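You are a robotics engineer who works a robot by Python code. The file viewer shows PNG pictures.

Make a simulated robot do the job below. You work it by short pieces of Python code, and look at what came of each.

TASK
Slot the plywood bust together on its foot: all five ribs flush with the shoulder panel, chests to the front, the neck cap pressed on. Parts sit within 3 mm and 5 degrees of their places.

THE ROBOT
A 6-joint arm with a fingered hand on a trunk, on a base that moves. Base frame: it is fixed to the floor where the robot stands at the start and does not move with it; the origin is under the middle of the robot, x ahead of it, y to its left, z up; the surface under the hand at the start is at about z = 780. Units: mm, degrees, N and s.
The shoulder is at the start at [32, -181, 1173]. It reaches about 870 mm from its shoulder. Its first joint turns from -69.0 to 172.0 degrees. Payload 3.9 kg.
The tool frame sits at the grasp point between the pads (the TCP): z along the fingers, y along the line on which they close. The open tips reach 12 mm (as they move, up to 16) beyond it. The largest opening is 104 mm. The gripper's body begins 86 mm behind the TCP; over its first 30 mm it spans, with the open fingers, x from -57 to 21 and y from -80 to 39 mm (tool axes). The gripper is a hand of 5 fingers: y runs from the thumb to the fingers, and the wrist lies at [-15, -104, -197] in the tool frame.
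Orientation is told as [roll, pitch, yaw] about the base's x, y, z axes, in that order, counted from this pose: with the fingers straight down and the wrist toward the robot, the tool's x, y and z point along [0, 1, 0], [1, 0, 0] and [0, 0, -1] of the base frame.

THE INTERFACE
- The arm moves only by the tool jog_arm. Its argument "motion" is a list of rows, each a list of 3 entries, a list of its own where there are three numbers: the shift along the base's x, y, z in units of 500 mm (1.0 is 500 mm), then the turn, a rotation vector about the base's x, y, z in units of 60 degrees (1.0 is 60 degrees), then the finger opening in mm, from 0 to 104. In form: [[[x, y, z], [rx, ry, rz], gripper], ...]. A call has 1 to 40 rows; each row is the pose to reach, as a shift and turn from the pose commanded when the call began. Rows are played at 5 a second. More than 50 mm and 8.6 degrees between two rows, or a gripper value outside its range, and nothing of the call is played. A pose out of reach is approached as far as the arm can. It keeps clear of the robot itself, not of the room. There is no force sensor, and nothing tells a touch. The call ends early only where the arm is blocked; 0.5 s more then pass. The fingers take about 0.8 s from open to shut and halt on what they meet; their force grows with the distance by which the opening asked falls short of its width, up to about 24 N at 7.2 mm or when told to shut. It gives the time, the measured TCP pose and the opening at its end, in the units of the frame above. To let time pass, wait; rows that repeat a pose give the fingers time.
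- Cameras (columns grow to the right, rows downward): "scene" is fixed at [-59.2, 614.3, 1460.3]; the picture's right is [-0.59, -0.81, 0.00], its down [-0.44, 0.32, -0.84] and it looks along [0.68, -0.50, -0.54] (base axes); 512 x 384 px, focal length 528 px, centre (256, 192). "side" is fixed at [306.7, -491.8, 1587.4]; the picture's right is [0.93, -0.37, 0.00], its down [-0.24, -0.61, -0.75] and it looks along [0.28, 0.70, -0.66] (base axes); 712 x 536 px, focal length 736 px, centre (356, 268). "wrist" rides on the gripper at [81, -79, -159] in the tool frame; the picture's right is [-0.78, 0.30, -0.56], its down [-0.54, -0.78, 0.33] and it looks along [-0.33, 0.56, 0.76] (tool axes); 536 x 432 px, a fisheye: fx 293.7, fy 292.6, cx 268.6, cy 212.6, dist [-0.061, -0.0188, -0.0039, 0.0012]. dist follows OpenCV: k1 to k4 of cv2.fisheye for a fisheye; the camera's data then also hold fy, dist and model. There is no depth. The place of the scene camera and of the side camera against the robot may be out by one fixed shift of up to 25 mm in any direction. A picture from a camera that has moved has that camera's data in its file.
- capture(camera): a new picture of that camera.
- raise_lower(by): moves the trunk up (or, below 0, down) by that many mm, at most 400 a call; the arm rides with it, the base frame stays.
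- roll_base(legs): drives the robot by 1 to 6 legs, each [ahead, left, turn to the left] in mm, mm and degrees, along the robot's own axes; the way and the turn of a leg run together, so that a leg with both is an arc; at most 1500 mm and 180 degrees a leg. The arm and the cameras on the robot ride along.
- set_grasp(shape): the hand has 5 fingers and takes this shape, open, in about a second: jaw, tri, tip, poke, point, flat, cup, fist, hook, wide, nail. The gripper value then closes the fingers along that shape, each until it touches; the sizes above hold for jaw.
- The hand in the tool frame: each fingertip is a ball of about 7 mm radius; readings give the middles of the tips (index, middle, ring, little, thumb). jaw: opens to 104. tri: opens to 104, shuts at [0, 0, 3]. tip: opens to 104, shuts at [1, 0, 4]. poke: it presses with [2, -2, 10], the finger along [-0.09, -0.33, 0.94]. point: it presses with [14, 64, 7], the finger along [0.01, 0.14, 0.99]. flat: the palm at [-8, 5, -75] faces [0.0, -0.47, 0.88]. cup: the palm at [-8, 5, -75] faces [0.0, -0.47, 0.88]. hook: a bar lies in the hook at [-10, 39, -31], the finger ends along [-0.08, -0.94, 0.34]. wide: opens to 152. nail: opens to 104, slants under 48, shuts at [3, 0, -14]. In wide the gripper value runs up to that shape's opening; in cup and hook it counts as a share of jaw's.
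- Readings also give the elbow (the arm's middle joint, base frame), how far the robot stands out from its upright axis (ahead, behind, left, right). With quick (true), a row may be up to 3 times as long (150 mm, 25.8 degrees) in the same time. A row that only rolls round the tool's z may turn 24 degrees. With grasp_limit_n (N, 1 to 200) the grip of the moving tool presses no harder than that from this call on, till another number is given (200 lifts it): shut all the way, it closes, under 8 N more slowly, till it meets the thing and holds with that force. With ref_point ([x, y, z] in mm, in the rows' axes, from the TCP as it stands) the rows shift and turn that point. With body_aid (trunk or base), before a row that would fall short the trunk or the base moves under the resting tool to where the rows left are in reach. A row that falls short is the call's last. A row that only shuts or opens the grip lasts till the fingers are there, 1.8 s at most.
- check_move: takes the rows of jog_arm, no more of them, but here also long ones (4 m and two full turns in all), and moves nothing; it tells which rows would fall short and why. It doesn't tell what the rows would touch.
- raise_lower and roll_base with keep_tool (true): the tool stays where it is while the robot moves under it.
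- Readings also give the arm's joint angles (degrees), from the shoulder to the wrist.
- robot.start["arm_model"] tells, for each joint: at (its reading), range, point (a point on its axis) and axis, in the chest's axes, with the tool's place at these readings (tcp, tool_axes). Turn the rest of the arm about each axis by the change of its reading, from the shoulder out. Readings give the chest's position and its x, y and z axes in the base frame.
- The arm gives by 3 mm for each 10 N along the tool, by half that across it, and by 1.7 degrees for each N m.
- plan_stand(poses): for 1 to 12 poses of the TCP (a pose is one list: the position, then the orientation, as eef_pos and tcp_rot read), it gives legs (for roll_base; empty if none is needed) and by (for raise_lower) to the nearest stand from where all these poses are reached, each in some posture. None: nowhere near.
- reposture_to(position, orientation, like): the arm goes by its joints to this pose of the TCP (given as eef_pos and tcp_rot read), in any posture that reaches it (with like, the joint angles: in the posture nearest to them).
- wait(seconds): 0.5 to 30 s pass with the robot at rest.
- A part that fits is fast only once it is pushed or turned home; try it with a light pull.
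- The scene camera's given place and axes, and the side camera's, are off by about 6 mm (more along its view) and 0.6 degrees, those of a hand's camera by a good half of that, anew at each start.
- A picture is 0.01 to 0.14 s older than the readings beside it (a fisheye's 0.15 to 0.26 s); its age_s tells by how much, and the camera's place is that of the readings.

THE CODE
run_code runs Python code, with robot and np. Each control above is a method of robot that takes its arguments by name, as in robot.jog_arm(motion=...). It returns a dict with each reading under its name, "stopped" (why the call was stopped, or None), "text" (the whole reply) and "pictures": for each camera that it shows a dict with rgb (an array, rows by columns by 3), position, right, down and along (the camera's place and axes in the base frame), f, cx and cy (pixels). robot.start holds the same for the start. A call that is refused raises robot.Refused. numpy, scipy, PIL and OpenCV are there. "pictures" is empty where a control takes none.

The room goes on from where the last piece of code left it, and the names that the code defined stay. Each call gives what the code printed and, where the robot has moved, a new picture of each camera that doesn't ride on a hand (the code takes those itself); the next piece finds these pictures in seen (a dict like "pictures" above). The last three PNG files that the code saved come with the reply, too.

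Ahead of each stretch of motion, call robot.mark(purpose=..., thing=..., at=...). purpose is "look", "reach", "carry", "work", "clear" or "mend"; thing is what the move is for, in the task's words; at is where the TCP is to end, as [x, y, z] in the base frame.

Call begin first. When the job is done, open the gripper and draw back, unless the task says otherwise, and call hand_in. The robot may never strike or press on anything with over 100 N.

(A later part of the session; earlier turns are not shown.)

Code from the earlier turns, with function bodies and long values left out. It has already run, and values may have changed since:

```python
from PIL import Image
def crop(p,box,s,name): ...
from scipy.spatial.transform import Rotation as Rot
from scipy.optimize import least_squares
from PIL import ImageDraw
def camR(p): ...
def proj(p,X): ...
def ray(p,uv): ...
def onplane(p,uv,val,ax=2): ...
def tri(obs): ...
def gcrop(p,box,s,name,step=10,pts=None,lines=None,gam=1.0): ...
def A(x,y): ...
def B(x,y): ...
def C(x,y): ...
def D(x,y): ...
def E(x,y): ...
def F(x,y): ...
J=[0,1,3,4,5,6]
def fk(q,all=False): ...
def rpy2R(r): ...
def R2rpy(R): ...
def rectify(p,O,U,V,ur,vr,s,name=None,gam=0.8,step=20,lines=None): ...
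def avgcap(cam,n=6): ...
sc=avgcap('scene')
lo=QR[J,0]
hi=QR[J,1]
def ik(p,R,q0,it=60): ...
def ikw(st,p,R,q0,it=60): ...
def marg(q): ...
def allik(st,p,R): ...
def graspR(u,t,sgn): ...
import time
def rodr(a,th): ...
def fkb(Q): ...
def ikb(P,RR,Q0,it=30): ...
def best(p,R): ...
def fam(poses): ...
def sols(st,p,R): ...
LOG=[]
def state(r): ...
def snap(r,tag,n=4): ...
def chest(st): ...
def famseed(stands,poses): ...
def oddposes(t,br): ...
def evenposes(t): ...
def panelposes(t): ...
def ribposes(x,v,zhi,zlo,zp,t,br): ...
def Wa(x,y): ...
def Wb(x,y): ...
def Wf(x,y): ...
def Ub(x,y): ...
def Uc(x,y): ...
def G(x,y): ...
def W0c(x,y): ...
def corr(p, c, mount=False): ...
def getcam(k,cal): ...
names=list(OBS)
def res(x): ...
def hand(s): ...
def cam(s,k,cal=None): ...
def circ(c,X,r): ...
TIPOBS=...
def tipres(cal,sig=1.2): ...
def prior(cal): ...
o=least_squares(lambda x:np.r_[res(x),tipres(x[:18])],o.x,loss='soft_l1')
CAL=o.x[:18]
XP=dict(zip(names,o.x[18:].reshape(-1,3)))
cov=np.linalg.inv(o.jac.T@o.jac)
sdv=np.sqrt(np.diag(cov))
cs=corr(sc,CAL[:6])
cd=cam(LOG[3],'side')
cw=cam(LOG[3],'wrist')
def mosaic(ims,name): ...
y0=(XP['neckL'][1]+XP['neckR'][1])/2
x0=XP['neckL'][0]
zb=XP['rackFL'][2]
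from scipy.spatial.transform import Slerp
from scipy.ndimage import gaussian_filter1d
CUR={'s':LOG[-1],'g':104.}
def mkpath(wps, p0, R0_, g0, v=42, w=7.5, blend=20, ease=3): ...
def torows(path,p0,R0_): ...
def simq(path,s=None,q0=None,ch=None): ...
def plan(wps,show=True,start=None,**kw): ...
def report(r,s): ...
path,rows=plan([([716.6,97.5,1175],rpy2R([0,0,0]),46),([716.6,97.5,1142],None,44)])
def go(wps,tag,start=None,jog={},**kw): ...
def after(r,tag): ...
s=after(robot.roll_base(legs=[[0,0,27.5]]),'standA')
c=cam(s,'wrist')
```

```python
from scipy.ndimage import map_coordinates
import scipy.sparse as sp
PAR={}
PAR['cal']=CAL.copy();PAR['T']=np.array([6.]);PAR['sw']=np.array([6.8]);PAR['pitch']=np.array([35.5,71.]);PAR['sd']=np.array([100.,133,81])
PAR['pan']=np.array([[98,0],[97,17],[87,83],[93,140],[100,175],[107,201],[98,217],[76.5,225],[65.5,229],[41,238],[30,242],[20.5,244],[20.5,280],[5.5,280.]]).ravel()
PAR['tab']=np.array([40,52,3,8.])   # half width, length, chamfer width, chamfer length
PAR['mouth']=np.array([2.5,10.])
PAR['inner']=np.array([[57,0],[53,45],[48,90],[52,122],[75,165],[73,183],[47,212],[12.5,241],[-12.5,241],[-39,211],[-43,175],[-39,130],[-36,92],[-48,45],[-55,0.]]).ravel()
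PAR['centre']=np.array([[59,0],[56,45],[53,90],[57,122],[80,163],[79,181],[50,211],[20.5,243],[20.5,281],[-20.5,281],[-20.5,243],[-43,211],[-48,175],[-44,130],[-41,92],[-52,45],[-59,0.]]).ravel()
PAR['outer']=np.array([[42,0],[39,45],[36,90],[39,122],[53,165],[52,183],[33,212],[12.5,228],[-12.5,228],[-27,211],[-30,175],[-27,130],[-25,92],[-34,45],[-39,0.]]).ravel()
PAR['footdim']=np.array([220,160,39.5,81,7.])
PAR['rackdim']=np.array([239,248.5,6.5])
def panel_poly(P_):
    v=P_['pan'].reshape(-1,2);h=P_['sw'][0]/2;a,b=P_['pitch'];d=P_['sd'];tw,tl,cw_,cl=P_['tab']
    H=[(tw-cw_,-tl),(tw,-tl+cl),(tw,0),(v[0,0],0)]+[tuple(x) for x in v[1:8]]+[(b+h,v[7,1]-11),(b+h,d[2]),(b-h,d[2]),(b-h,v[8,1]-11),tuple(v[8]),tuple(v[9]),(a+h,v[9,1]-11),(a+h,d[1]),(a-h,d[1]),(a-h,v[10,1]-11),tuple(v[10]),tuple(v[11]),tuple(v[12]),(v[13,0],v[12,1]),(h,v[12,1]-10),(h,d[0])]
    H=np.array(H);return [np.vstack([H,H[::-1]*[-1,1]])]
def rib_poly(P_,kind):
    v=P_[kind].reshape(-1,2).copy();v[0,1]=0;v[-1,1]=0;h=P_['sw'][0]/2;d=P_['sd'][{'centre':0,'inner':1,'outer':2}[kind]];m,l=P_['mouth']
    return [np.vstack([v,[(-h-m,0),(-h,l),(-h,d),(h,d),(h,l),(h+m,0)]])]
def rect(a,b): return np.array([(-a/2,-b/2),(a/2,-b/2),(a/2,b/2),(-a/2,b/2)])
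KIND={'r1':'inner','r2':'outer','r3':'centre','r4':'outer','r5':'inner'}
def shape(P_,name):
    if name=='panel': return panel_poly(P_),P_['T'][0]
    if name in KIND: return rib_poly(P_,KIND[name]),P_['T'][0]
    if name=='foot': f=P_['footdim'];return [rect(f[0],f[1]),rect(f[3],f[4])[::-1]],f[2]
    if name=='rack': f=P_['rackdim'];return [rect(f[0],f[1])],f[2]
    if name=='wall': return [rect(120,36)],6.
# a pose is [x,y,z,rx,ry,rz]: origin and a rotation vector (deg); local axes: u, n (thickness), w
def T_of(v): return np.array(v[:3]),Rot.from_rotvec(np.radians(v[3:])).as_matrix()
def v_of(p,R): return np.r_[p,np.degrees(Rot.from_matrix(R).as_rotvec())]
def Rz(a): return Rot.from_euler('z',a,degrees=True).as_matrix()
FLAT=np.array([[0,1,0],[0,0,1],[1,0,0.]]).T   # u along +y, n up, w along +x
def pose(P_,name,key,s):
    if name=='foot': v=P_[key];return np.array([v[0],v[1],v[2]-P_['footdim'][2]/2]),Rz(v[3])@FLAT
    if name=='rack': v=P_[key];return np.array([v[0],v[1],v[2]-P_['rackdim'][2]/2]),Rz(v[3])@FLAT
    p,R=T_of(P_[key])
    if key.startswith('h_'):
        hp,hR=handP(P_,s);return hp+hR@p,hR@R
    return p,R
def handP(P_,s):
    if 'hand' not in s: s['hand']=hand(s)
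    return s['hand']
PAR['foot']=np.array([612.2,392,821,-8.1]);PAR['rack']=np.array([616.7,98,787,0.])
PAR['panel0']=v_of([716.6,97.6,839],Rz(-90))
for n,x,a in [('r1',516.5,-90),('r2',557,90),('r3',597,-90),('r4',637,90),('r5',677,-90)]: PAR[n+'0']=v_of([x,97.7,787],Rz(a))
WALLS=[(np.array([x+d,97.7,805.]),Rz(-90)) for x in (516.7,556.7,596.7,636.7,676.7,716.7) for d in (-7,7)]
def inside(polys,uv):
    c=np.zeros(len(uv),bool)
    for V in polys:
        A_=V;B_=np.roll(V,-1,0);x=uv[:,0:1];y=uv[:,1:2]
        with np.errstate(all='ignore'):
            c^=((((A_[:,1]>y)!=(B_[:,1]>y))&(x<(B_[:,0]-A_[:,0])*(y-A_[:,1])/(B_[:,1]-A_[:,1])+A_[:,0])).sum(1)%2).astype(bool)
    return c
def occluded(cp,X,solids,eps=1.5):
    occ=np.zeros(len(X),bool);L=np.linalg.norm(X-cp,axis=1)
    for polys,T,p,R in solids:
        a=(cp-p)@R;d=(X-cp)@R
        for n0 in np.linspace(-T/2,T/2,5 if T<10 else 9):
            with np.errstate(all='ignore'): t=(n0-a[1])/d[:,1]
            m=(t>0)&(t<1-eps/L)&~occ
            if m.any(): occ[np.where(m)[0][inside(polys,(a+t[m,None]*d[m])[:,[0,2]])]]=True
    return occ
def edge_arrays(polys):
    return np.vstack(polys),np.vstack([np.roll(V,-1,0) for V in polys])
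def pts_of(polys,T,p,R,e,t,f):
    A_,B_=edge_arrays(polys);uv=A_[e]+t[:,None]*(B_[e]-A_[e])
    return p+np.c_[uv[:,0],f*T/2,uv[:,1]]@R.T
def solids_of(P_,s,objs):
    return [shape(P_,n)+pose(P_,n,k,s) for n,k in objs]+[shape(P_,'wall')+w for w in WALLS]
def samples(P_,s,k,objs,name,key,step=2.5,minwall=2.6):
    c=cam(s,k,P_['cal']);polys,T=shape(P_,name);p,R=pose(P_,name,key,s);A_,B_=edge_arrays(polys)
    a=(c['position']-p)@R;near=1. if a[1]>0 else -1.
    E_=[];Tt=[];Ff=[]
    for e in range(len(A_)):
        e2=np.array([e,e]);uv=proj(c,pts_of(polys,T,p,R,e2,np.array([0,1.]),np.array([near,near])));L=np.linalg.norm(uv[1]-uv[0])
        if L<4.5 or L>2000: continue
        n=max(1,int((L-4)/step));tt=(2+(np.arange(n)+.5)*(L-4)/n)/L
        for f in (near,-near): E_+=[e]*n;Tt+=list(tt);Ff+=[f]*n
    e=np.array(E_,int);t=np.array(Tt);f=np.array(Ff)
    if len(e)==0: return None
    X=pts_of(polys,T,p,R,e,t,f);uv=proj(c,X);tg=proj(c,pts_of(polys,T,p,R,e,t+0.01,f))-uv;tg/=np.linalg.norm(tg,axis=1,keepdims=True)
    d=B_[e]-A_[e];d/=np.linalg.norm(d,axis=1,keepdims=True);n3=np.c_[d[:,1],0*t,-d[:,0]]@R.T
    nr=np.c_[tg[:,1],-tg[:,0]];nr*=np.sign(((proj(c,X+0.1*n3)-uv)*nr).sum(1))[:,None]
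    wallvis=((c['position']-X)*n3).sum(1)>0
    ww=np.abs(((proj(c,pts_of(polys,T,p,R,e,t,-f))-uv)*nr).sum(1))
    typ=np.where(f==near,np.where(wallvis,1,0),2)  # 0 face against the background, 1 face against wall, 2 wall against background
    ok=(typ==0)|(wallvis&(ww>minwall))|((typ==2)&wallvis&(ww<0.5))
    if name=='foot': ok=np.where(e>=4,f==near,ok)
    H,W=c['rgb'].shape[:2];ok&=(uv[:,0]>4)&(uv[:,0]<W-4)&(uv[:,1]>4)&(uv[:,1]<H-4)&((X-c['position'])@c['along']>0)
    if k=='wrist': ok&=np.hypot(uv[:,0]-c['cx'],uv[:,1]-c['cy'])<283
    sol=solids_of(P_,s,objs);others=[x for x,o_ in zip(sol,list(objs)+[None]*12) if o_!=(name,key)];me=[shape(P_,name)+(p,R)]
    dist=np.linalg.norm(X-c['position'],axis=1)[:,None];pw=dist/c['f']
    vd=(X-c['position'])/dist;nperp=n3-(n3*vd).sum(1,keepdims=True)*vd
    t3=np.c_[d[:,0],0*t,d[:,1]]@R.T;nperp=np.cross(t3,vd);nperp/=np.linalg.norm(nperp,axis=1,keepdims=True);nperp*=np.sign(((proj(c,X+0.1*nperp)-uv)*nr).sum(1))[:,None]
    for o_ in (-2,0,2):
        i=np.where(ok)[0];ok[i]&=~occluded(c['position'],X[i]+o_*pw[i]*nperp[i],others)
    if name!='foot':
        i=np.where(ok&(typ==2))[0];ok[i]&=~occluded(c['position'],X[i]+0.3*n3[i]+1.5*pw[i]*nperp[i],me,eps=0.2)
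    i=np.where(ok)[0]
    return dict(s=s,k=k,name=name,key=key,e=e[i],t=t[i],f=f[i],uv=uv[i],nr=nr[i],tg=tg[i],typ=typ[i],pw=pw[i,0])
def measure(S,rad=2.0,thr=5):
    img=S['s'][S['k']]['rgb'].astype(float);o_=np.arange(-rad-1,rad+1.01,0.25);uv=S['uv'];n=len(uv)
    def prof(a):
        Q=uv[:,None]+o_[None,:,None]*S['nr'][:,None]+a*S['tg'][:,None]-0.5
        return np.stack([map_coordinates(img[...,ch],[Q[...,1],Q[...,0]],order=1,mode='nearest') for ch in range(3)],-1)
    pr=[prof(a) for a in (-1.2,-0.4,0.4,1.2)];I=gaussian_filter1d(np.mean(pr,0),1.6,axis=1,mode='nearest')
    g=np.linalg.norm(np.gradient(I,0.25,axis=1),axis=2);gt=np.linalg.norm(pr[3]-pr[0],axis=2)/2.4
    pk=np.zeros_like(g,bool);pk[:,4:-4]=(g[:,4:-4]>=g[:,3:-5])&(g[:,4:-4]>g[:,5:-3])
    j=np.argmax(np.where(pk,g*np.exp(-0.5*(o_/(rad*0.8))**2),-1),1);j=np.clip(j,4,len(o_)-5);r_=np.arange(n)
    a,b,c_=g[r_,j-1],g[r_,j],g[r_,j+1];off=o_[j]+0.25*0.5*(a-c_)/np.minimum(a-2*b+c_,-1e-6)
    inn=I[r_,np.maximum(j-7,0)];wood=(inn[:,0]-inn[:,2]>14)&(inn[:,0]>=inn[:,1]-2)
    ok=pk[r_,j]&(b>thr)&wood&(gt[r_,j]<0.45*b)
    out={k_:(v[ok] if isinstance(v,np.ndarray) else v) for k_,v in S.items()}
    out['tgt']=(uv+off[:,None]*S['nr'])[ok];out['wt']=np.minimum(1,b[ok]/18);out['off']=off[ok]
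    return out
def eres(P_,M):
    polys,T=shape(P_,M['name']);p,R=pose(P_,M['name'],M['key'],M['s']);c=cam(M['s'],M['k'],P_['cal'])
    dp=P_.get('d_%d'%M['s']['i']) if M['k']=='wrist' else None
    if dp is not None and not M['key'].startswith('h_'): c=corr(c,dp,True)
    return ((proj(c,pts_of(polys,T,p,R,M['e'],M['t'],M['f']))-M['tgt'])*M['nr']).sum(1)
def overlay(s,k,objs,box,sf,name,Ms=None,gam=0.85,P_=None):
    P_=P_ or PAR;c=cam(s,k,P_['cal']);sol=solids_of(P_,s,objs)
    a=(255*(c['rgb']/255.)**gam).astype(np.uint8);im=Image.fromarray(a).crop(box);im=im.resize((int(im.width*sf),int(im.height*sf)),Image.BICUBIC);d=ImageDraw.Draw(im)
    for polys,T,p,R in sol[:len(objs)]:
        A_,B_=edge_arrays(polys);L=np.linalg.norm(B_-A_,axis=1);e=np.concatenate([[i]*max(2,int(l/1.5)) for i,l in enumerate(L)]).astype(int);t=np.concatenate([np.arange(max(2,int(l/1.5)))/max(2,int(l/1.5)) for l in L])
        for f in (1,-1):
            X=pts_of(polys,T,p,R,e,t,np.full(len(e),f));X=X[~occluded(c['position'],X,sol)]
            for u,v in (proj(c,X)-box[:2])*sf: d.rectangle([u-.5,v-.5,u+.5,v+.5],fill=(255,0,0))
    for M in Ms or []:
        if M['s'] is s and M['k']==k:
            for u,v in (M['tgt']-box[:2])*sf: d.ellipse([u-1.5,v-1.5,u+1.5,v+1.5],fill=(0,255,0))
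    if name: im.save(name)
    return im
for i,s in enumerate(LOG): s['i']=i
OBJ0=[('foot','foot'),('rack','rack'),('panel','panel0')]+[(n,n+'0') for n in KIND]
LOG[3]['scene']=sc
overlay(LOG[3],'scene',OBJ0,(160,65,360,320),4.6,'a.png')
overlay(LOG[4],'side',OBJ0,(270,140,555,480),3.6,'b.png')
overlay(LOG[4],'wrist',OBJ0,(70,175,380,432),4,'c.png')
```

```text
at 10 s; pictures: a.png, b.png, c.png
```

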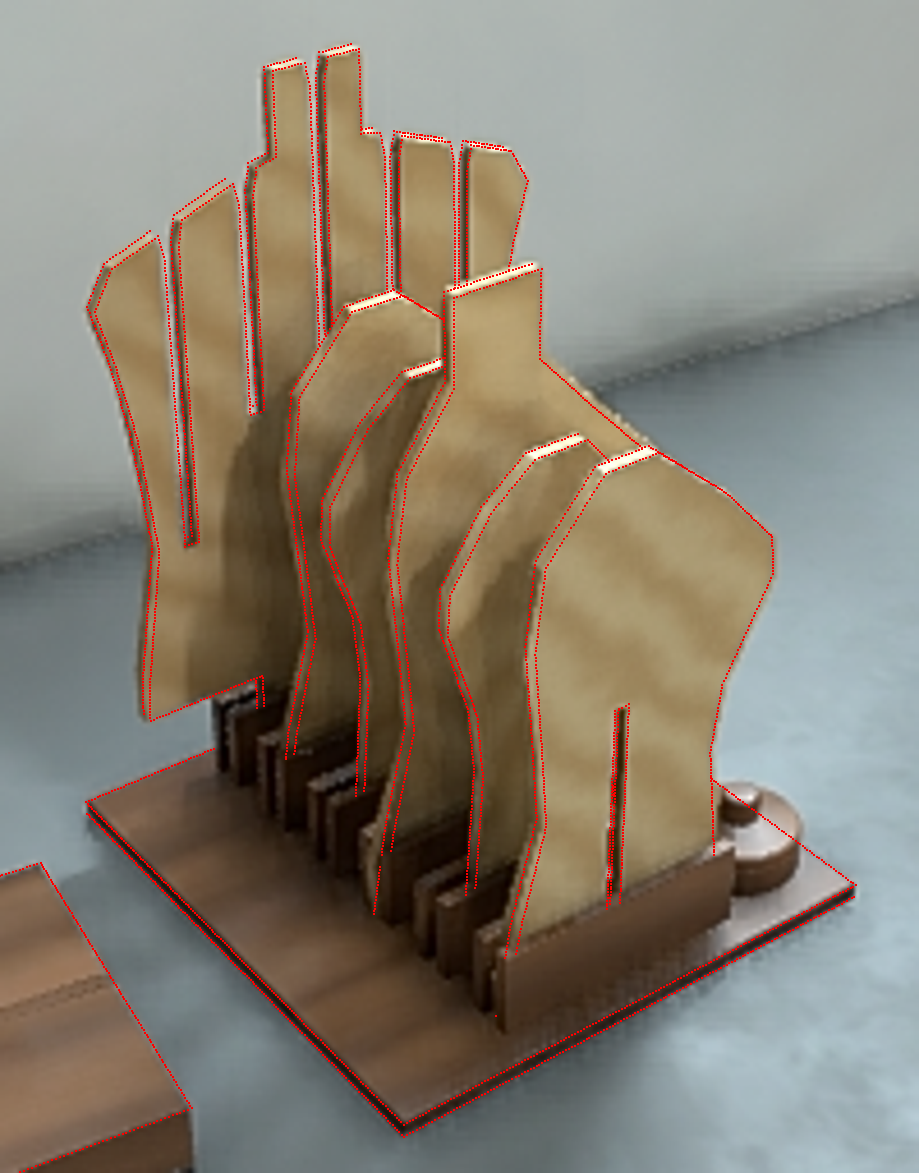

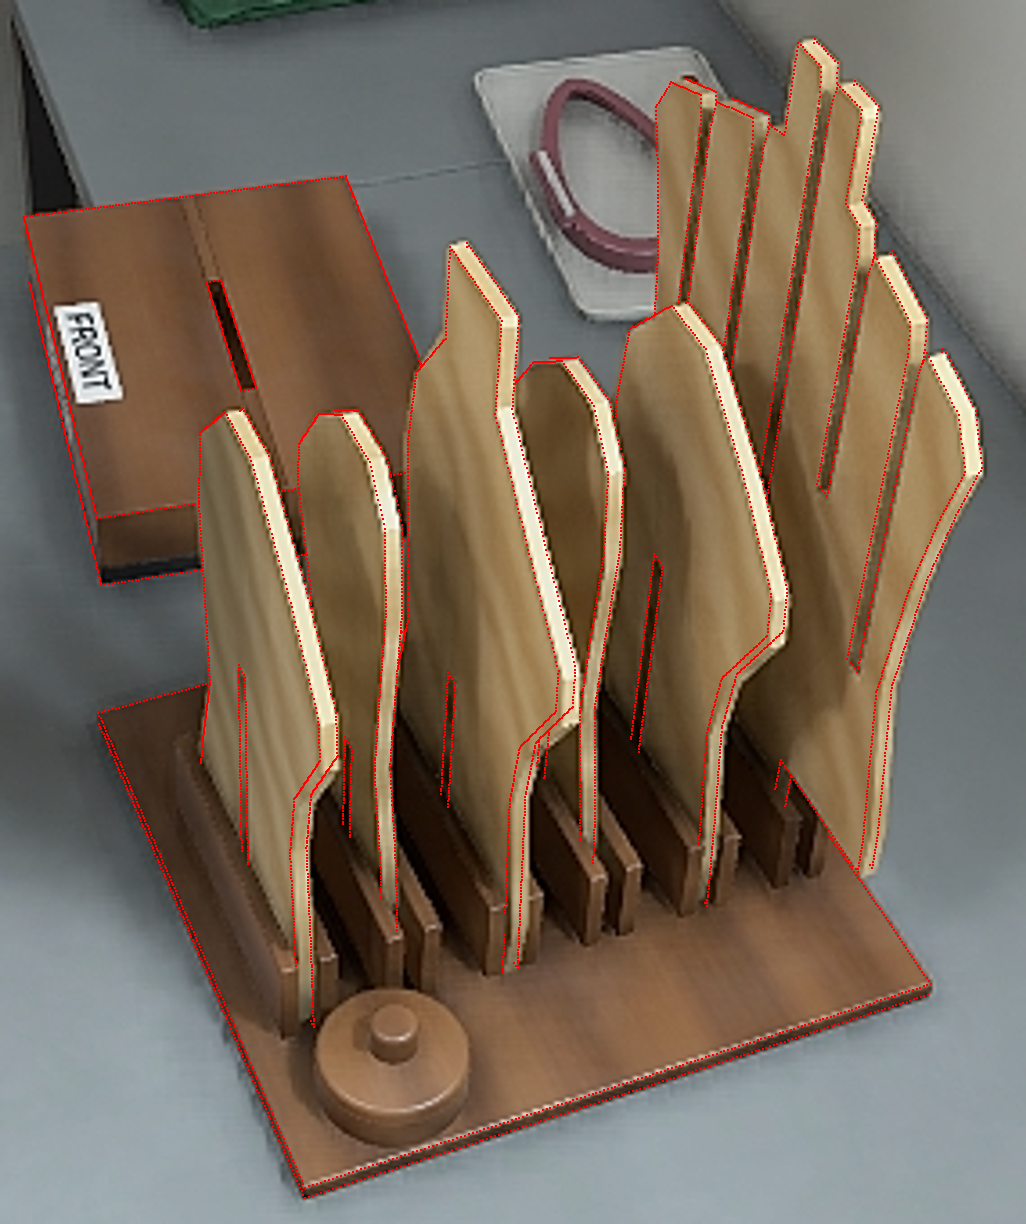

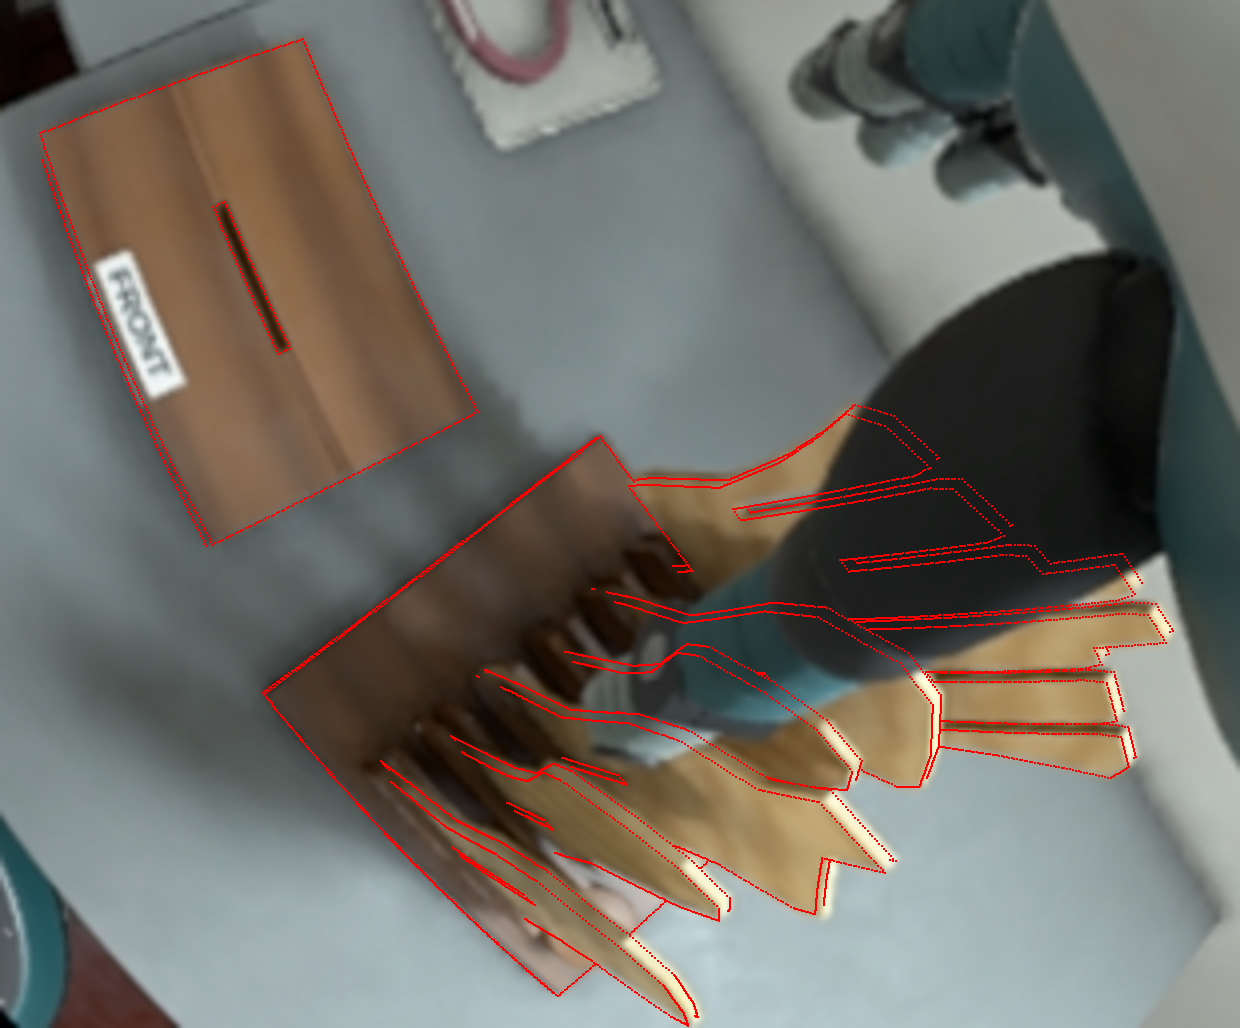

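```python
import copy
def deps(M):
    n=M['name'];d=['cal',M['key']]
    if M['k']=='wrist' and not M['key'].startswith('h_'): d.append('d_%d'%M['s']['i'])
    if n=='panel': d+=['pan','tab','T','sw','pitch','sd']
    elif n in KIND: d+=[KIND[n],'mouth','T','sw','sd']
    elif n=='foot': d+=['footdim']
    elif n=='rack': d+=['rackdim']
    return d
SIG={'scene':0.35,'side':0.35,'wrist':0.45}
def solve(Ms,free,extra=None,it=4,pri=None,P_=None):
    P_=P_ or PAR;idx={};n=0
    for f in free: idx[f]=slice(n,n+len(P_[f]));n+=len(P_[f])
    for _ in range(it):
        H=np.zeros((n,n));g=np.zeros(n)
        def add(fun,ds,wfun):
            r=fun(P_);w=wfun(r);cols=[];Jm=[]
            for f in ds:
                if f not in idx: continue
                for j in range(len(P_[f])):
                    P_[f][j]+=1e-3;Jm.append((fun(P_)-r)/1e-3);P_[f][j]-=1e-3;cols.append(idx[f].start+j)
            if not cols: return
            Jm=np.array(Jm).T;H[np.ix_(cols,cols)]+=Jm.T@(Jm*w[:,None]);g[cols]+=Jm.T@(w*r)
        for M in Ms:
            sg=SIG[M['k']]
            # samples on one edge share their error: weigh them down
            key=M['e']*2+(M['f']>0);cnt=np.bincount(key)[key]
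            add(lambda P_:eres(P_,M),deps(M),lambda r:M['wt']/sg**2/(1+(r/(1.5*sg))**2)/(0.6+0.4*cnt**0.7))
        for fun,ds in extra or []: add(fun,ds,lambda r:np.ones(len(r)))
        for f in free:
            if pri and f in pri:
                m,sg=pri[f];sg=np.broadcast_to(np.array(sg,float),P_[f].shape);i=np.arange(n)[idx[f]];H[i,i]+=1/sg**2;g[i]+=(P_[f]-m)/sg**2
        H+=1e-4*np.eye(n);dx=-np.linalg.solve(H,g)
        for f in free: P_[f]=P_[f]+dx[idx[f]]
        if np.abs(dx).max()<0.02: break
    C=np.sqrt(np.diag(np.linalg.inv(H)));return {f:C[idx[f]] for f in free}
def collect(views,rad,P_=None):
    P_=P_ or PAR;Ms=[]
    for s,k,objs,use in views:
        for name,key in objs:
            if use and name not in use: continue
            S=samples(P_,s,k,objs,name,key)
            if S is None or len(S['e'])==0: continue
            M=measure(S,rad)
            if len(M['e'])>2: Ms.append(M)
    return Ms
def stats(Ms,P_=None):
    P_=P_ or PAR;d={}
    for M in Ms: d.setdefault((M['s']['i'],M['k'],M['name']),[]).append(eres(P_,M))
    print('; '.join('%d %s %s n%d %.2f'%(k+(len(np.concatenate(v)),1.48*np.median(np.abs(np.concatenate(v))))) for k,v in d.items()))
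PAR['pan'][0]=101;PAR['pan'][2]=100
PRI={k:(PAR[k].copy(),3.) for k in ('pan','inner','centre','outer','footdim','rackdim','pitch','sd')}
PRI.update(T=(np.array([6.]),.3),sw=(np.array([6.8]),.5))
for i in (0,1,3,4): PAR['d_%d'%i]=np.zeros(6);PRI['d_%d'%i]=(np.zeros(6),[.05,.05,.05,.3,.3,.3])
def standing(P_):
    r=[]
    for n in KIND:
        p,R=T_of(P_[n+'0']);r+=[(p[2]-P_['rack'][2])/0.3,R[2,0]/0.002,R[0,0]/0.008,R[0,2]/0.02]
    p,R=T_of(P_['panel0']);r+=[R[2,0]/0.002,R[0,0]/0.008,R[0,2]/0.02]
    return np.array(r)
POSE0=['foot','rack','panel0']+[n+'0' for n in KIND]
EX=[(lambda P_:np.r_[prior(P_['cal']),tipres(P_['cal'],1.5)],['cal']),(standing,POSE0)]
VIEWS=[(LOG[3],'scene',OBJ0,None),(LOG[4],'side',OBJ0,None)]+[(LOG[i],'wrist',OBJ0,None) for i in (0,1,3,4)]
FREE=['cal','T','sw','pitch','sd','pan','inner','centre','outer','footdim','rackdim']+POSE0+['d_%d'%i for i in (0,1,3,4)]
t0=time.time()
for rad in (2.2,1.6,1.2):
    Ms=collect(VIEWS,rad);SDV=solve(Ms,FREE,EX,3,PRI)
print(time.time()-t0);stats(Ms)
for f in FREE: print(f,PAR[f],'' if len(PAR[f])>20 else SDV[f])
CAL=PAR['cal']
overlay(LOG[3],'scene',OBJ0,(160,65,360,320),4.6,'a.png',Ms)
overlay(LOG[4],'side',OBJ0,(270,140,555,480),3.6,'b.png',Ms)
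overlay(LOG[3],'wrist',OBJ0,(0,80,235,320),4.5,'c.png',Ms)
```

```text
8.382507801055908
3 scene foot n169 0.17; 3 scene rack n12 0.05; 3 scene panel n96 0.33; 3 scene r1 n56 0.31; 3 scene r2 n19 0.15; 3 scene r3 n14 0.31; 4 side foot n142 0.27; 4 side rack n167 0.13; 4 side panel n451 0.17; 4 side r1 n157 0.14; 4 side r2 n105 0.17; 4 side r3 n170 0.16; 4 side r4 n79 0.15; 4 side r5 n135 0.10; 0 wrist rack n5 0.25; 0 wrist panel n148 0.17; 0 wrist r3 n12 0.16; 0 wrist r4 n24 0.25; 0 wrist r5 n67 0.21; 1 wrist rack n15 0.40; 1 wrist panel n136 0.16; 1 wrist r1 n7 0.59; 1 wrist r2 n4 0.39; 1 wrist r3 n27 0.28; 1 wrist r4 n19 0.13; 1 wrist r5 n45 0.18; 3 wrist foot n97 0.20; 3 wrist rack n122 0.32; 3 wrist panel n189 0.26; 3 wrist r1 n57 0.14; 3 wrist r2 n31 0.16; 3 wrist r3 n64 0.15; 3 wrist r4 n18 0.24; 3 wrist r5 n37 0.23; 4 wrist foot n119 0.23; 4 wrist rack n69 0.54; 4 wrist panel n74 0.26; 4 wrist r1 n61 0.29; 4 wrist r2 n42 0.24; 4 wrist r3 n51 0.18; 4 wrist r4 n7 0.16; 4 wrist r5 n7 0.23
cal [ -0.16   0.34  -0.1   -1.64 -15.98   0.46   0.37   0.28   0.59  -1.47 -11.66  -3.22  -0.29   0.47  -0.35   4.8    0.62   5.73] [0.12 0.14 0.07 1.54 2.45 1.84 0.07 0.09 0.07 1.14 0.97 0.97 0.08 0.08 0.06 0.57 0.57 0.69]
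T [6.21] [0.05]
sw [6.49] [0.14]
pitch [35.69 71.24] [0.13 0.14]
sd [100.03 133.02  80.99] [3. 3. 3.]
pan [ 98.14   0.   100.34  17.96  87.29  87.5   92.7  139.21  99.05 174.66 107.11 200.43  97.32 217.39  74.81 225.55  65.02 229.02  39.81 238.1   29.28 242.1
  21.03 244.63  21.45 280.55   4.45 280.  ] 
inner [ 54.84   0.    55.71  44.78  49.56  90.24  54.38 120.72  76.22 161.88  74.18 182.15  47.01 210.87  11.28 240.71 -12.   241.19 -39.8  210.93 -46.2  174.66
 -40.93 129.77 -37.71  93.02 -50.51  45.7  -55.     0.  ] 
centre [ 60.4    0.    62.08  43.86  55.01  89.71  60.99 120.67  84.52 162.39  82.48 182.34  51.93 212.68  21.16 246.18  20.89 281.82 -21.59 282.19 -22.52 244.66
 -43.5  211.35 -52.15 173.72 -45.66 129.75 -43.01  92.48 -54.11  45.51 -59.     0.  ] 
outer [ 42.     0.    39.46  45.05  34.51  90.33  38.04 121.78  53.17 164.78  51.68 183.62  32.87 211.47  11.6  228.51 -11.98 228.23 -26.7  210.54 -32.   173.43
 -27.82 129.73 -25.47  92.73 -36.31  44.95 -39.86   0.  ] 
footdim [220.17 160.04  37.75  81.     6.65] [0.44 0.37 1.25 3.   0.29]
rackdim [239.81 251.33   6.89] [0.42 0.51 0.41]
foot [613.2  392.56 819.2   -8.21] [1.08 0.86 0.99 0.13]
rack [616.24  98.17 786.68  -0.28] [0.94 0.74 0.86 0.11]
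panel0 [716.49  96.58 838.58   0.14  -0.03 -90.1 ] [0.91 0.75 0.87 0.11 0.09 0.09]
r10 [516.64  97.95 786.55  -0.     0.03 -90.18] [0.86 0.7  0.89 0.12 0.12 0.12]
r20 [556.54  97.91 786.65   0.02  -0.    89.85] [0.93 0.9  0.9  0.13 0.15 0.2 ]
r30 [596.96  97.52 786.74   0.04  -0.04 -90.27] [0.95 0.85 0.89 0.13 0.12 0.14]
r40 [636.54  97.35 786.7   -0.01  -0.01  89.88] [1.07 1.07 0.9  0.15 0.18 0.35]
r50 [676.01  96.14 786.75  -0.1    0.09 -90.04] [1.03 0.9  0.9  0.16 0.12 0.18]
d_0 [ 0.01 -0.02  0.02  0.05  0.15  0.05] [0.04 0.04 0.05 0.27 0.28 0.28]
d_1 [-0.02  0.03  0.02 -0.22  0.03 -0.04] [0.04 0.04 0.04 0.27 0.27 0.28]
d_3 [-0.    0.01  0.    0.17 -0.03  0.2 ] [0.04 0.04 0.04 0.26 0.25 0.26]
d_4 [ 0.02 -0.01 -0.05  0.04  0.02 -0.17] [0.04 0.04 0.04 0.28 0.28 0.28]
at 10 s; pictures: a.png, b.png, c.png
```

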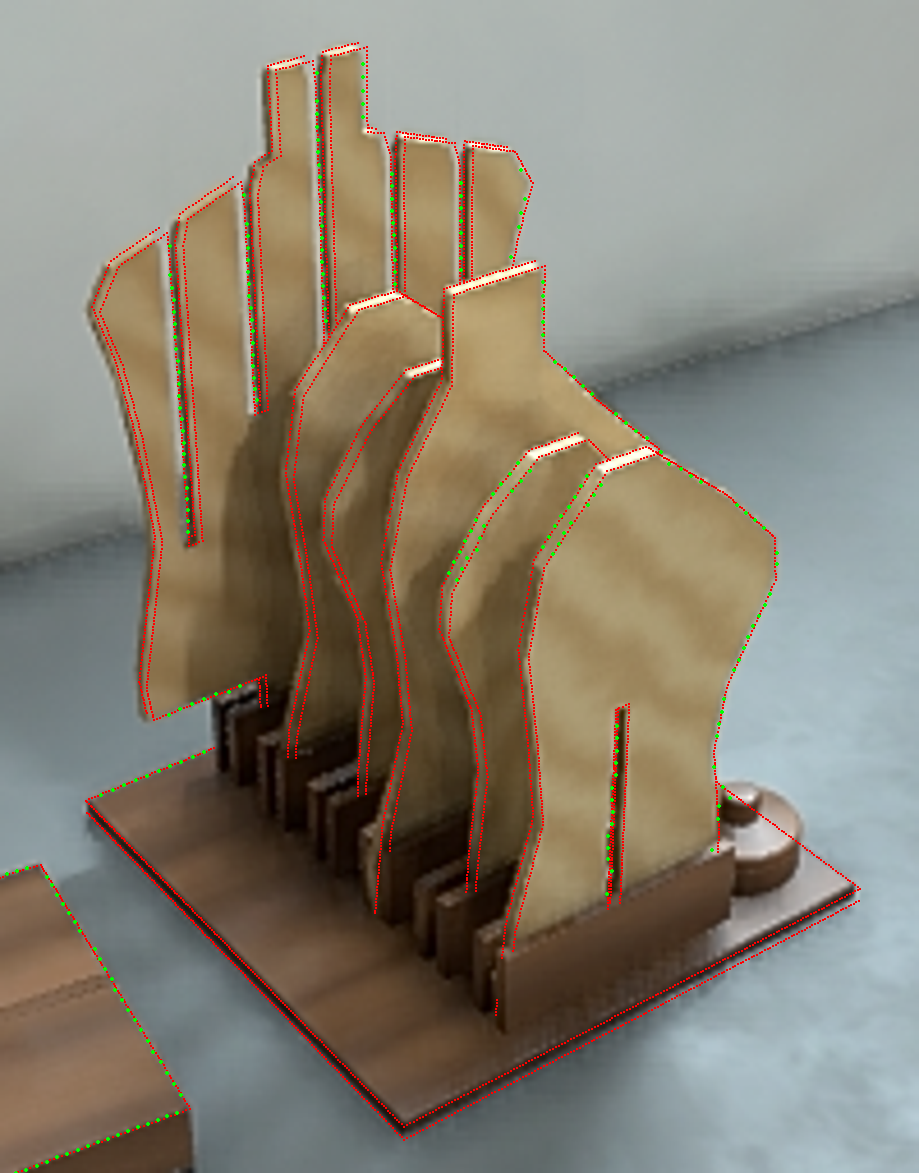

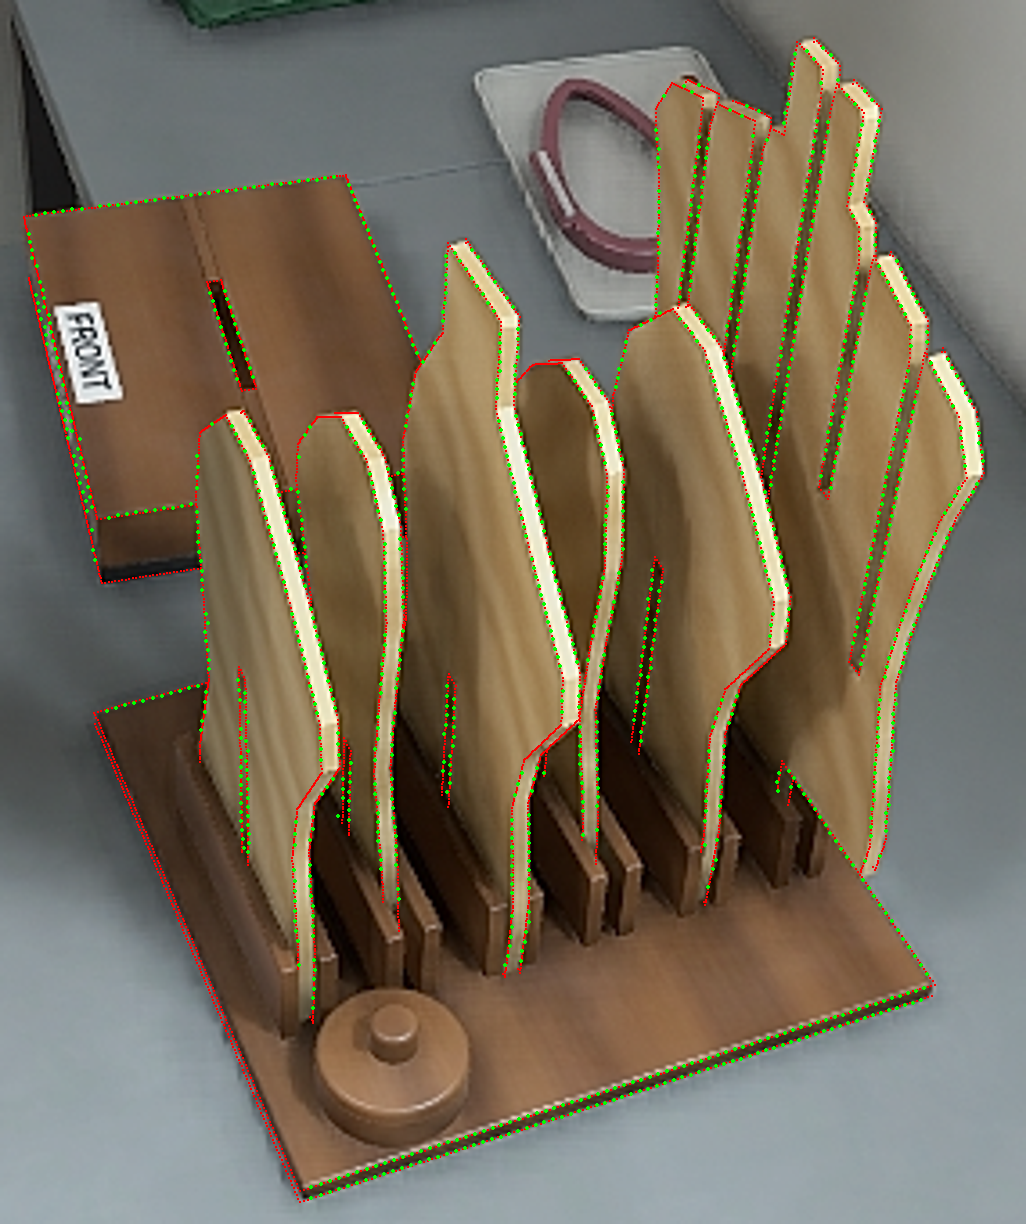

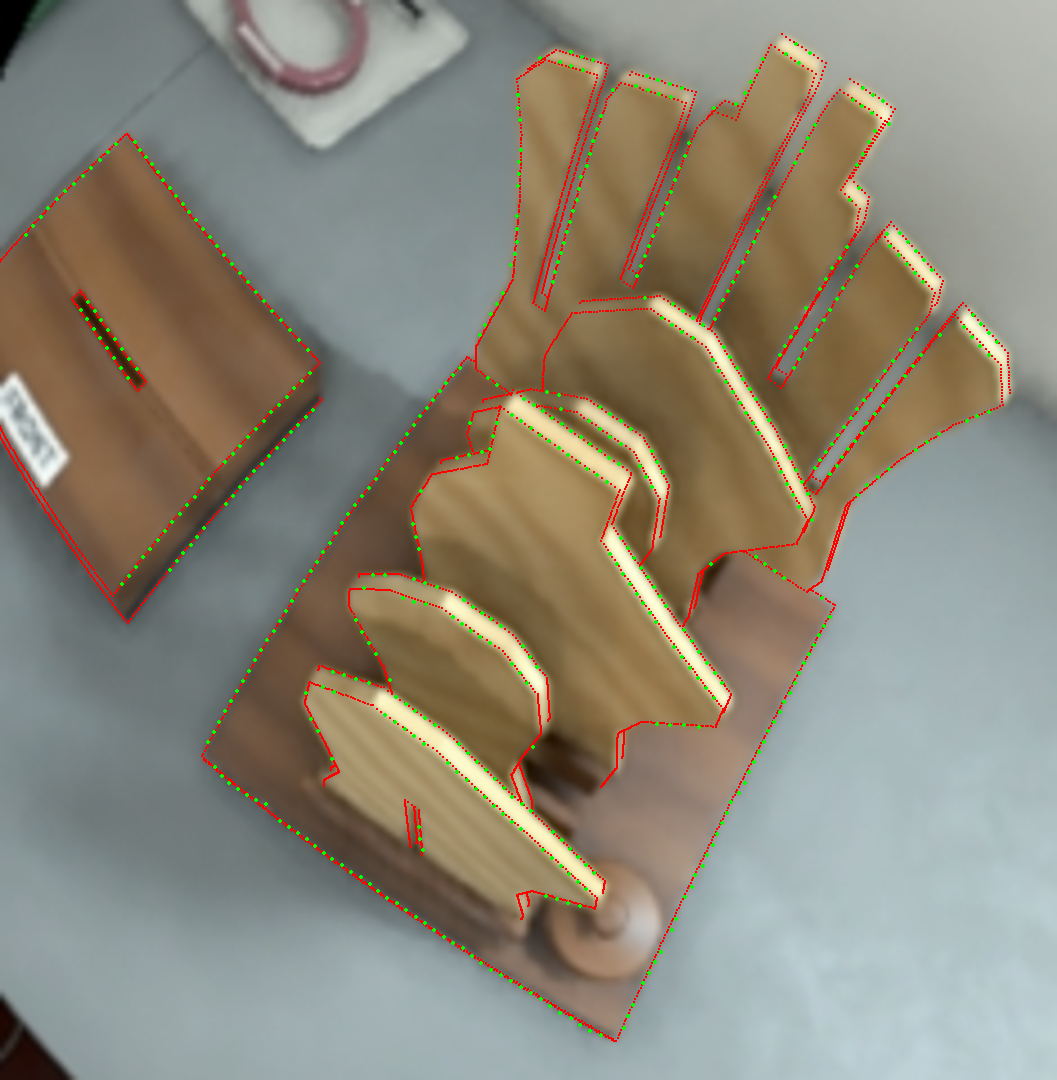

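```python
def labels(cp,Dr,solids):
    lab=np.zeros(len(Dr),int);tb=np.full(len(Dr),np.inf)
    for si,(polys,T,p,R) in enumerate(solids):
        a=(cp-p)@R;d=Dr@R;sg=1 if a[1]>0 else -1;done=np.zeros(len(Dr),bool);bl=polys[0].min(0);bh=polys[0].max(0)
        for j,n0 in enumerate(np.linspace(sg*T/2,-sg*T/2,9)):
            with np.errstate(all='ignore'): t=(n0-a[1])/d[:,1]
            uv=(a+t[:,None]*d)[:,[0,2]]
            m=np.where((t>0)&(t<tb)&~done&(uv>=bl).all(1)&(uv<=bh).all(1))[0]
            if len(m):
                m=m[inside(polys,uv[m])];done[m]=True;tb[m]=t[m];lab[m]=2*si+1+(j>0)
    return lab,tb
CLEAN={'scene':1.8,'side':2.0,'wrist':2.3}
def samples(P_,s,k,objs,name,key,step=2.5):
    c=cam(s,k,P_['cal']);polys,T=shape(P_,name);p,R=pose(P_,name,key,s);A_,B_=edge_arrays(polys)
    a=(c['position']-p)@R;near=1. if a[1]>0 else -1.
    E_=[];Tt=[];Ff=[]
    for e in range(len(A_)):
        e2=np.array([e,e]);uv=proj(c,pts_of(polys,T,p,R,e2,np.array([0,1.]),np.array([near,near])));L=np.linalg.norm(uv[1]-uv[0])
        if L<3.5 or L>2000: continue
        n=max(1,min(40,int((L-4)/step)));tt=(2+(np.arange(n)+.5)*(L-4)/n)/L
        for f in (near,-near): E_+=[e]*n;Tt+=list(tt);Ff+=[f]*n
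    e=np.array(E_,int);t=np.array(Tt);f=np.array(Ff)
    if len(e)==0: return None
    X=pts_of(polys,T,p,R,e,t,f);uv=proj(c,X);tg=proj(c,pts_of(polys,T,p,R,e,t+0.01,f))-uv;tg/=np.linalg.norm(tg,axis=1,keepdims=True)
    d=B_[e]-A_[e];d/=np.linalg.norm(d,axis=1,keepdims=True);n3=np.c_[d[:,1],0*t,-d[:,0]]@R.T;t3=np.c_[d[:,0],0*t,d[:,1]]@R.T
    nr=np.c_[tg[:,1],-tg[:,0]];nr*=np.sign(((proj(c,X+0.1*n3)-uv)*nr).sum(1))[:,None]
    wallvis=((c['position']-X)*n3).sum(1)>0
    typ=np.where(f==near,np.where(wallvis,1,0),2);ok=(typ<2)|wallvis
    H,W=c['rgb'].shape[:2];ok&=(uv[:,0]>4)&(uv[:,0]<W-4)&(uv[:,1]>4)&(uv[:,1]<H-4)&((X-c['position'])@c['along']>0)
    if k=='wrist': ok&=np.hypot(uv[:,0]-c['cx'],uv[:,1]-c['cy'])<283
    dist=np.linalg.norm(X-c['position'],axis=1)[:,None];pw=dist/c['f'];vd=(X-c['position'])/dist
    nperp=np.cross(t3,vd);nperp/=np.linalg.norm(nperp,axis=1,keepdims=True);nperp*=np.sign(((proj(c,X+0.1*nperp)-uv)*nr).sum(1))[:,None]
    i=np.where(ok)[0];sol=solids_of(P_,s,objs);me=list(objs).index((name,key));cl=CLEAN[k]
    L=[labels(c['position'],X[i]+o_*pw[i]*nperp[i]-c['position'],sol) for o_ in (-cl,-0.55,0.55,cl)]
    l0,l1,l2,l3=[x[0] for x in L]
    good=(l0==l1)&(l2==l3)&(l1!=l2)&((l1-1)//2==me)&(L[2][1]>0.97)&(L[1][1]>0.95)
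    good&=np.where(typ[i]==2,l1==2*me+2,l1==2*me+1)
    grey=l2==0;i=i[good]
    return dict(s=s,k=k,name=name,key=key,e=e[i],t=t[i],f=f[i],uv=uv[i],nr=nr[i],tg=tg[i],typ=typ[i],pw=pw[i,0],grey=grey[good])
def measure(S,rad=2.0,thr=5):
    img=S['s'][S['k']]['rgb'].astype(float);o_=np.arange(-np.ceil(rad)-2,np.ceil(rad)+2.01,0.25);uv=S['uv'];n=len(uv)
    def prof(a):
        Q=uv[:,None]+o_[None,:,None]*S['nr'][:,None]+a*S['tg'][:,None]-0.5
        return np.stack([map_coordinates(img[...,ch],[Q[...,1],Q[...,0]],order=1,mode='nearest') for ch in range(3)],-1)
    pr=[prof(a) for a in (-1.2,-0.4,0.4,1.2)];I=gaussian_filter1d(np.mean(pr,0),1.6,axis=1,mode='nearest')
    G_=np.gradient(I,0.25,axis=1);g=np.linalg.norm(G_,axis=2);gt=np.linalg.norm(pr[3]-pr[0],axis=2)/2.4
    chn=(I[...,0]-I[...,2])/(I.sum(2)+30);dch=np.roll(chn,-5,1)-np.roll(chn,5,1)
    pk=np.zeros_like(g,bool);pk[:,1:-1]=(g[:,1:-1]>=g[:,:-2])&(g[:,1:-1]>g[:,2:]);pk&=np.abs(o_)<=rad
    pk&=~S['grey'][:,None]|(dch<-0.015)
    j=np.argmax(np.where(pk,g*np.exp(-0.5*(o_/(rad*0.8))**2),-1),1);j=np.clip(j,7,len(o_)-8);r_=np.arange(n)
    a,b,c_=g[r_,j-1],g[r_,j],g[r_,j+1];off=o_[j]+0.25*0.5*(a-c_)/np.minimum(a-2*b+c_,-1e-6)
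    inn=I[r_,j-6];wood=(inn[:,0]-inn[:,2]>12)&(inn[:,0]>=inn[:,1]-2)
    ok=pk[r_,j]&(b>thr)&wood&(gt[r_,j]<0.45*b)
    out={k_:(v[ok] if isinstance(v,np.ndarray) else v) for k_,v in S.items()}
    out['tgt']=(uv+off[:,None]*S['nr'])[ok];out['wt']=np.minimum(1,b[ok]/18);out['off']=off[ok]
    return out
PAR['cal']=o.x[:18].copy();PAR['foot']=np.array([612.2,392,821,-8.1]);PAR['panel0']=v_of([716.6,97.6,839],Rz(-90))
for n,x,a in [('r1',516.5,-90),('r2',557,90),('r3',597,-90),('r4',637,90),('r5',677,-90)]: PAR[n+'0']=v_of([x,97.7,787],Rz(a))
PAR['sw'][:]=6.8;PAR['T'][:]=6
t0=time.time()
for rad in (1.8,1.5,1.2):
    Ms=collect(VIEWS,rad);SDV=solve(Ms,FREE,EX,3,PRI)
print(time.time()-t0);stats(Ms)
for f in FREE: print(f,PAR[f],'' if len(PAR[f])>20 else SDV[f])
CAL=PAR['cal']
overlay(LOG[3],'scene',OBJ0,(160,65,360,320),4.6,'a.png',Ms)
overlay(LOG[3],'scene',OBJ0,(40,240,220,380),6,'b.png',Ms)
```

```text
10.952361822128296
3 scene foot n154 0.12; 3 scene rack n74 0.23; 3 scene panel n61 0.13; 3 scene r1 n98 0.15; 3 scene r2 n38 0.18; 3 scene r3 n73 0.13; 3 scene r4 n32 0.13; 3 scene r5 n31 0.12; 4 side foot n142 0.23; 4 side rack n96 0.17; 4 side panel n450 0.16; 4 side r1 n109 0.11; 4 side r2 n80 0.16; 4 side r3 n165 0.14; 4 side r4 n79 0.16; 4 side r5 n139 0.11; 0 wrist rack n5 0.22; 0 wrist panel n163 0.17; 0 wrist r3 n6 0.21; 0 wrist r4 n15 0.23; 0 wrist r5 n35 0.13; 1 wrist rack n15 0.49; 1 wrist panel n110 0.15; 1 wrist r3 n16 0.18; 1 wrist r4 n22 0.22; 1 wrist r5 n45 0.21; 3 wrist foot n95 0.23; 3 wrist rack n118 0.40; 3 wrist panel n173 0.22; 3 wrist r1 n50 0.12; 3 wrist r2 n31 0.14; 3 wrist r3 n66 0.15; 3 wrist r4 n17 0.27; 3 wrist r5 n41 0.23; 4 wrist foot n119 0.18; 4 wrist rack n77 0.68; 4 wrist panel n122 0.20; 4 wrist r1 n40 0.19; 4 wrist r2 n37 0.20; 4 wrist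 r3 n50 0.18; 4 wrist r4 n8 0.20; 4 wrist r5 n6 0.24
cal [ -0.11   0.22  -0.2    0.45 -15.49   1.16   0.28   0.26   0.63  -1.52 -12.02  -4.37  -0.31   0.38  -0.31   4.21   0.18   5.57] [0.11 0.11 0.07 1.34 1.94 1.61 0.06 0.09 0.07 1.11 0.93 0.89 0.08 0.07 0.06 0.55 0.55 0.67]
T [6.19] [0.05]
sw [6.72] [0.14]
pitch [36.05 71.83] [0.13 0.15]
sd [100.02 130.9   80.84] [3.   0.77 0.83]
pan [ 98.08   0.   100.86  18.14  87.8   87.65  93.25 139.38  99.6  173.79 107.68 200.68  97.94 217.42  76.5  224.9   65.38 228.88  40.04 237.95  29.2  241.83
  21.66 244.52  21.6  280.38   5.66 280.  ] 
inner [ 55.54   0.    55.91  44.67  50.16  89.86  55.18 120.19  77.24 161.8   74.62 181.75  46.92 210.8   11.61 239.61 -11.89 239.94 -39.57 208.99 -46.78 172.95
 -40.89 129.63 -37.33  92.24 -51.22  45.96 -55.     0.  ] 
centre [ 60.56   0.    61.77  44.32  55.21  89.71  61.25 120.37  85.22 161.05  82.84 181.74  51.69 212.23  21.38 245.44  21.47 280.91 -22.12 281.17 -22.29 244.27
 -43.55 210.65 -52.15 173.23 -46.27 129.69 -41.35  92.11 -56.83  45.07 -60.19   0.  ] 
outer [ 39.25   0.    37.9   45.18  34.53  89.82  40.34 121.63  53.73 164.82  51.01 183.23  32.03 210.39  11.81 227.18 -11.97 227.01 -26.66 209.41 -31.83 172.88
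 -27.77 129.85 -24.82  92.29 -34.97  45.16 -38.91   0.  ] 
footdim [219.92 159.84  37.75  80.67   6.64] [0.4  0.35 1.28 1.19 0.29]
rackdim [239.24 250.49   6.47] [0.41 0.47 0.36]
foot [613.33 392.15 820.4   -8.27] [1.04 0.81 0.92 0.12]
rack [616.59  97.55 787.9   -0.24] [0.89 0.73 0.84 0.11]
panel0 [717.38  97.45 838.21   0.09  -0.07 -90.32] [0.87 0.74 0.85 0.1  0.08 0.08]
r10 [517.21  98.17 787.72   0.    -0.05 -90.31] [0.83 0.71 0.87 0.11 0.11 0.11]
r20 [557.53  98.14 787.79  -0.1   -0.11  89.88] [0.91 0.99 0.87 0.14 0.14 0.19]
r30 [597.52  97.65 787.89   0.1   -0.08 -90.36] [0.92 0.87 0.87 0.13 0.12 0.12]
r40 [637.74  97.9  787.93  -0.16  -0.16  89.92] [0.99 1.03 0.87 0.14 0.16 0.31]
r50 [677.24  97.34 787.94   0.08  -0.03 -90.29] [0.94 0.79 0.87 0.13 0.12 0.15]
d_0 [ 0.02 -0.03  0.01  0.15  0.09  0.11] [0.04 0.04 0.05 0.27 0.28 0.27]
d_1 [-0.01  0.03  0.   -0.13 -0.02 -0.06] [0.04 0.04 0.04 0.27 0.27 0.28]
d_3 [-0.03  0.01  0.02 -0.02 -0.02  0.09] [0.04 0.04 0.04 0.25 0.25 0.26]
d_4 [ 0.02  0.   -0.04 -0.02  0.02 -0.1 ] [0.04 0.04 0.04 0.28 0.28 0.28]
at 10 s; pictures: a.png, b.png
```

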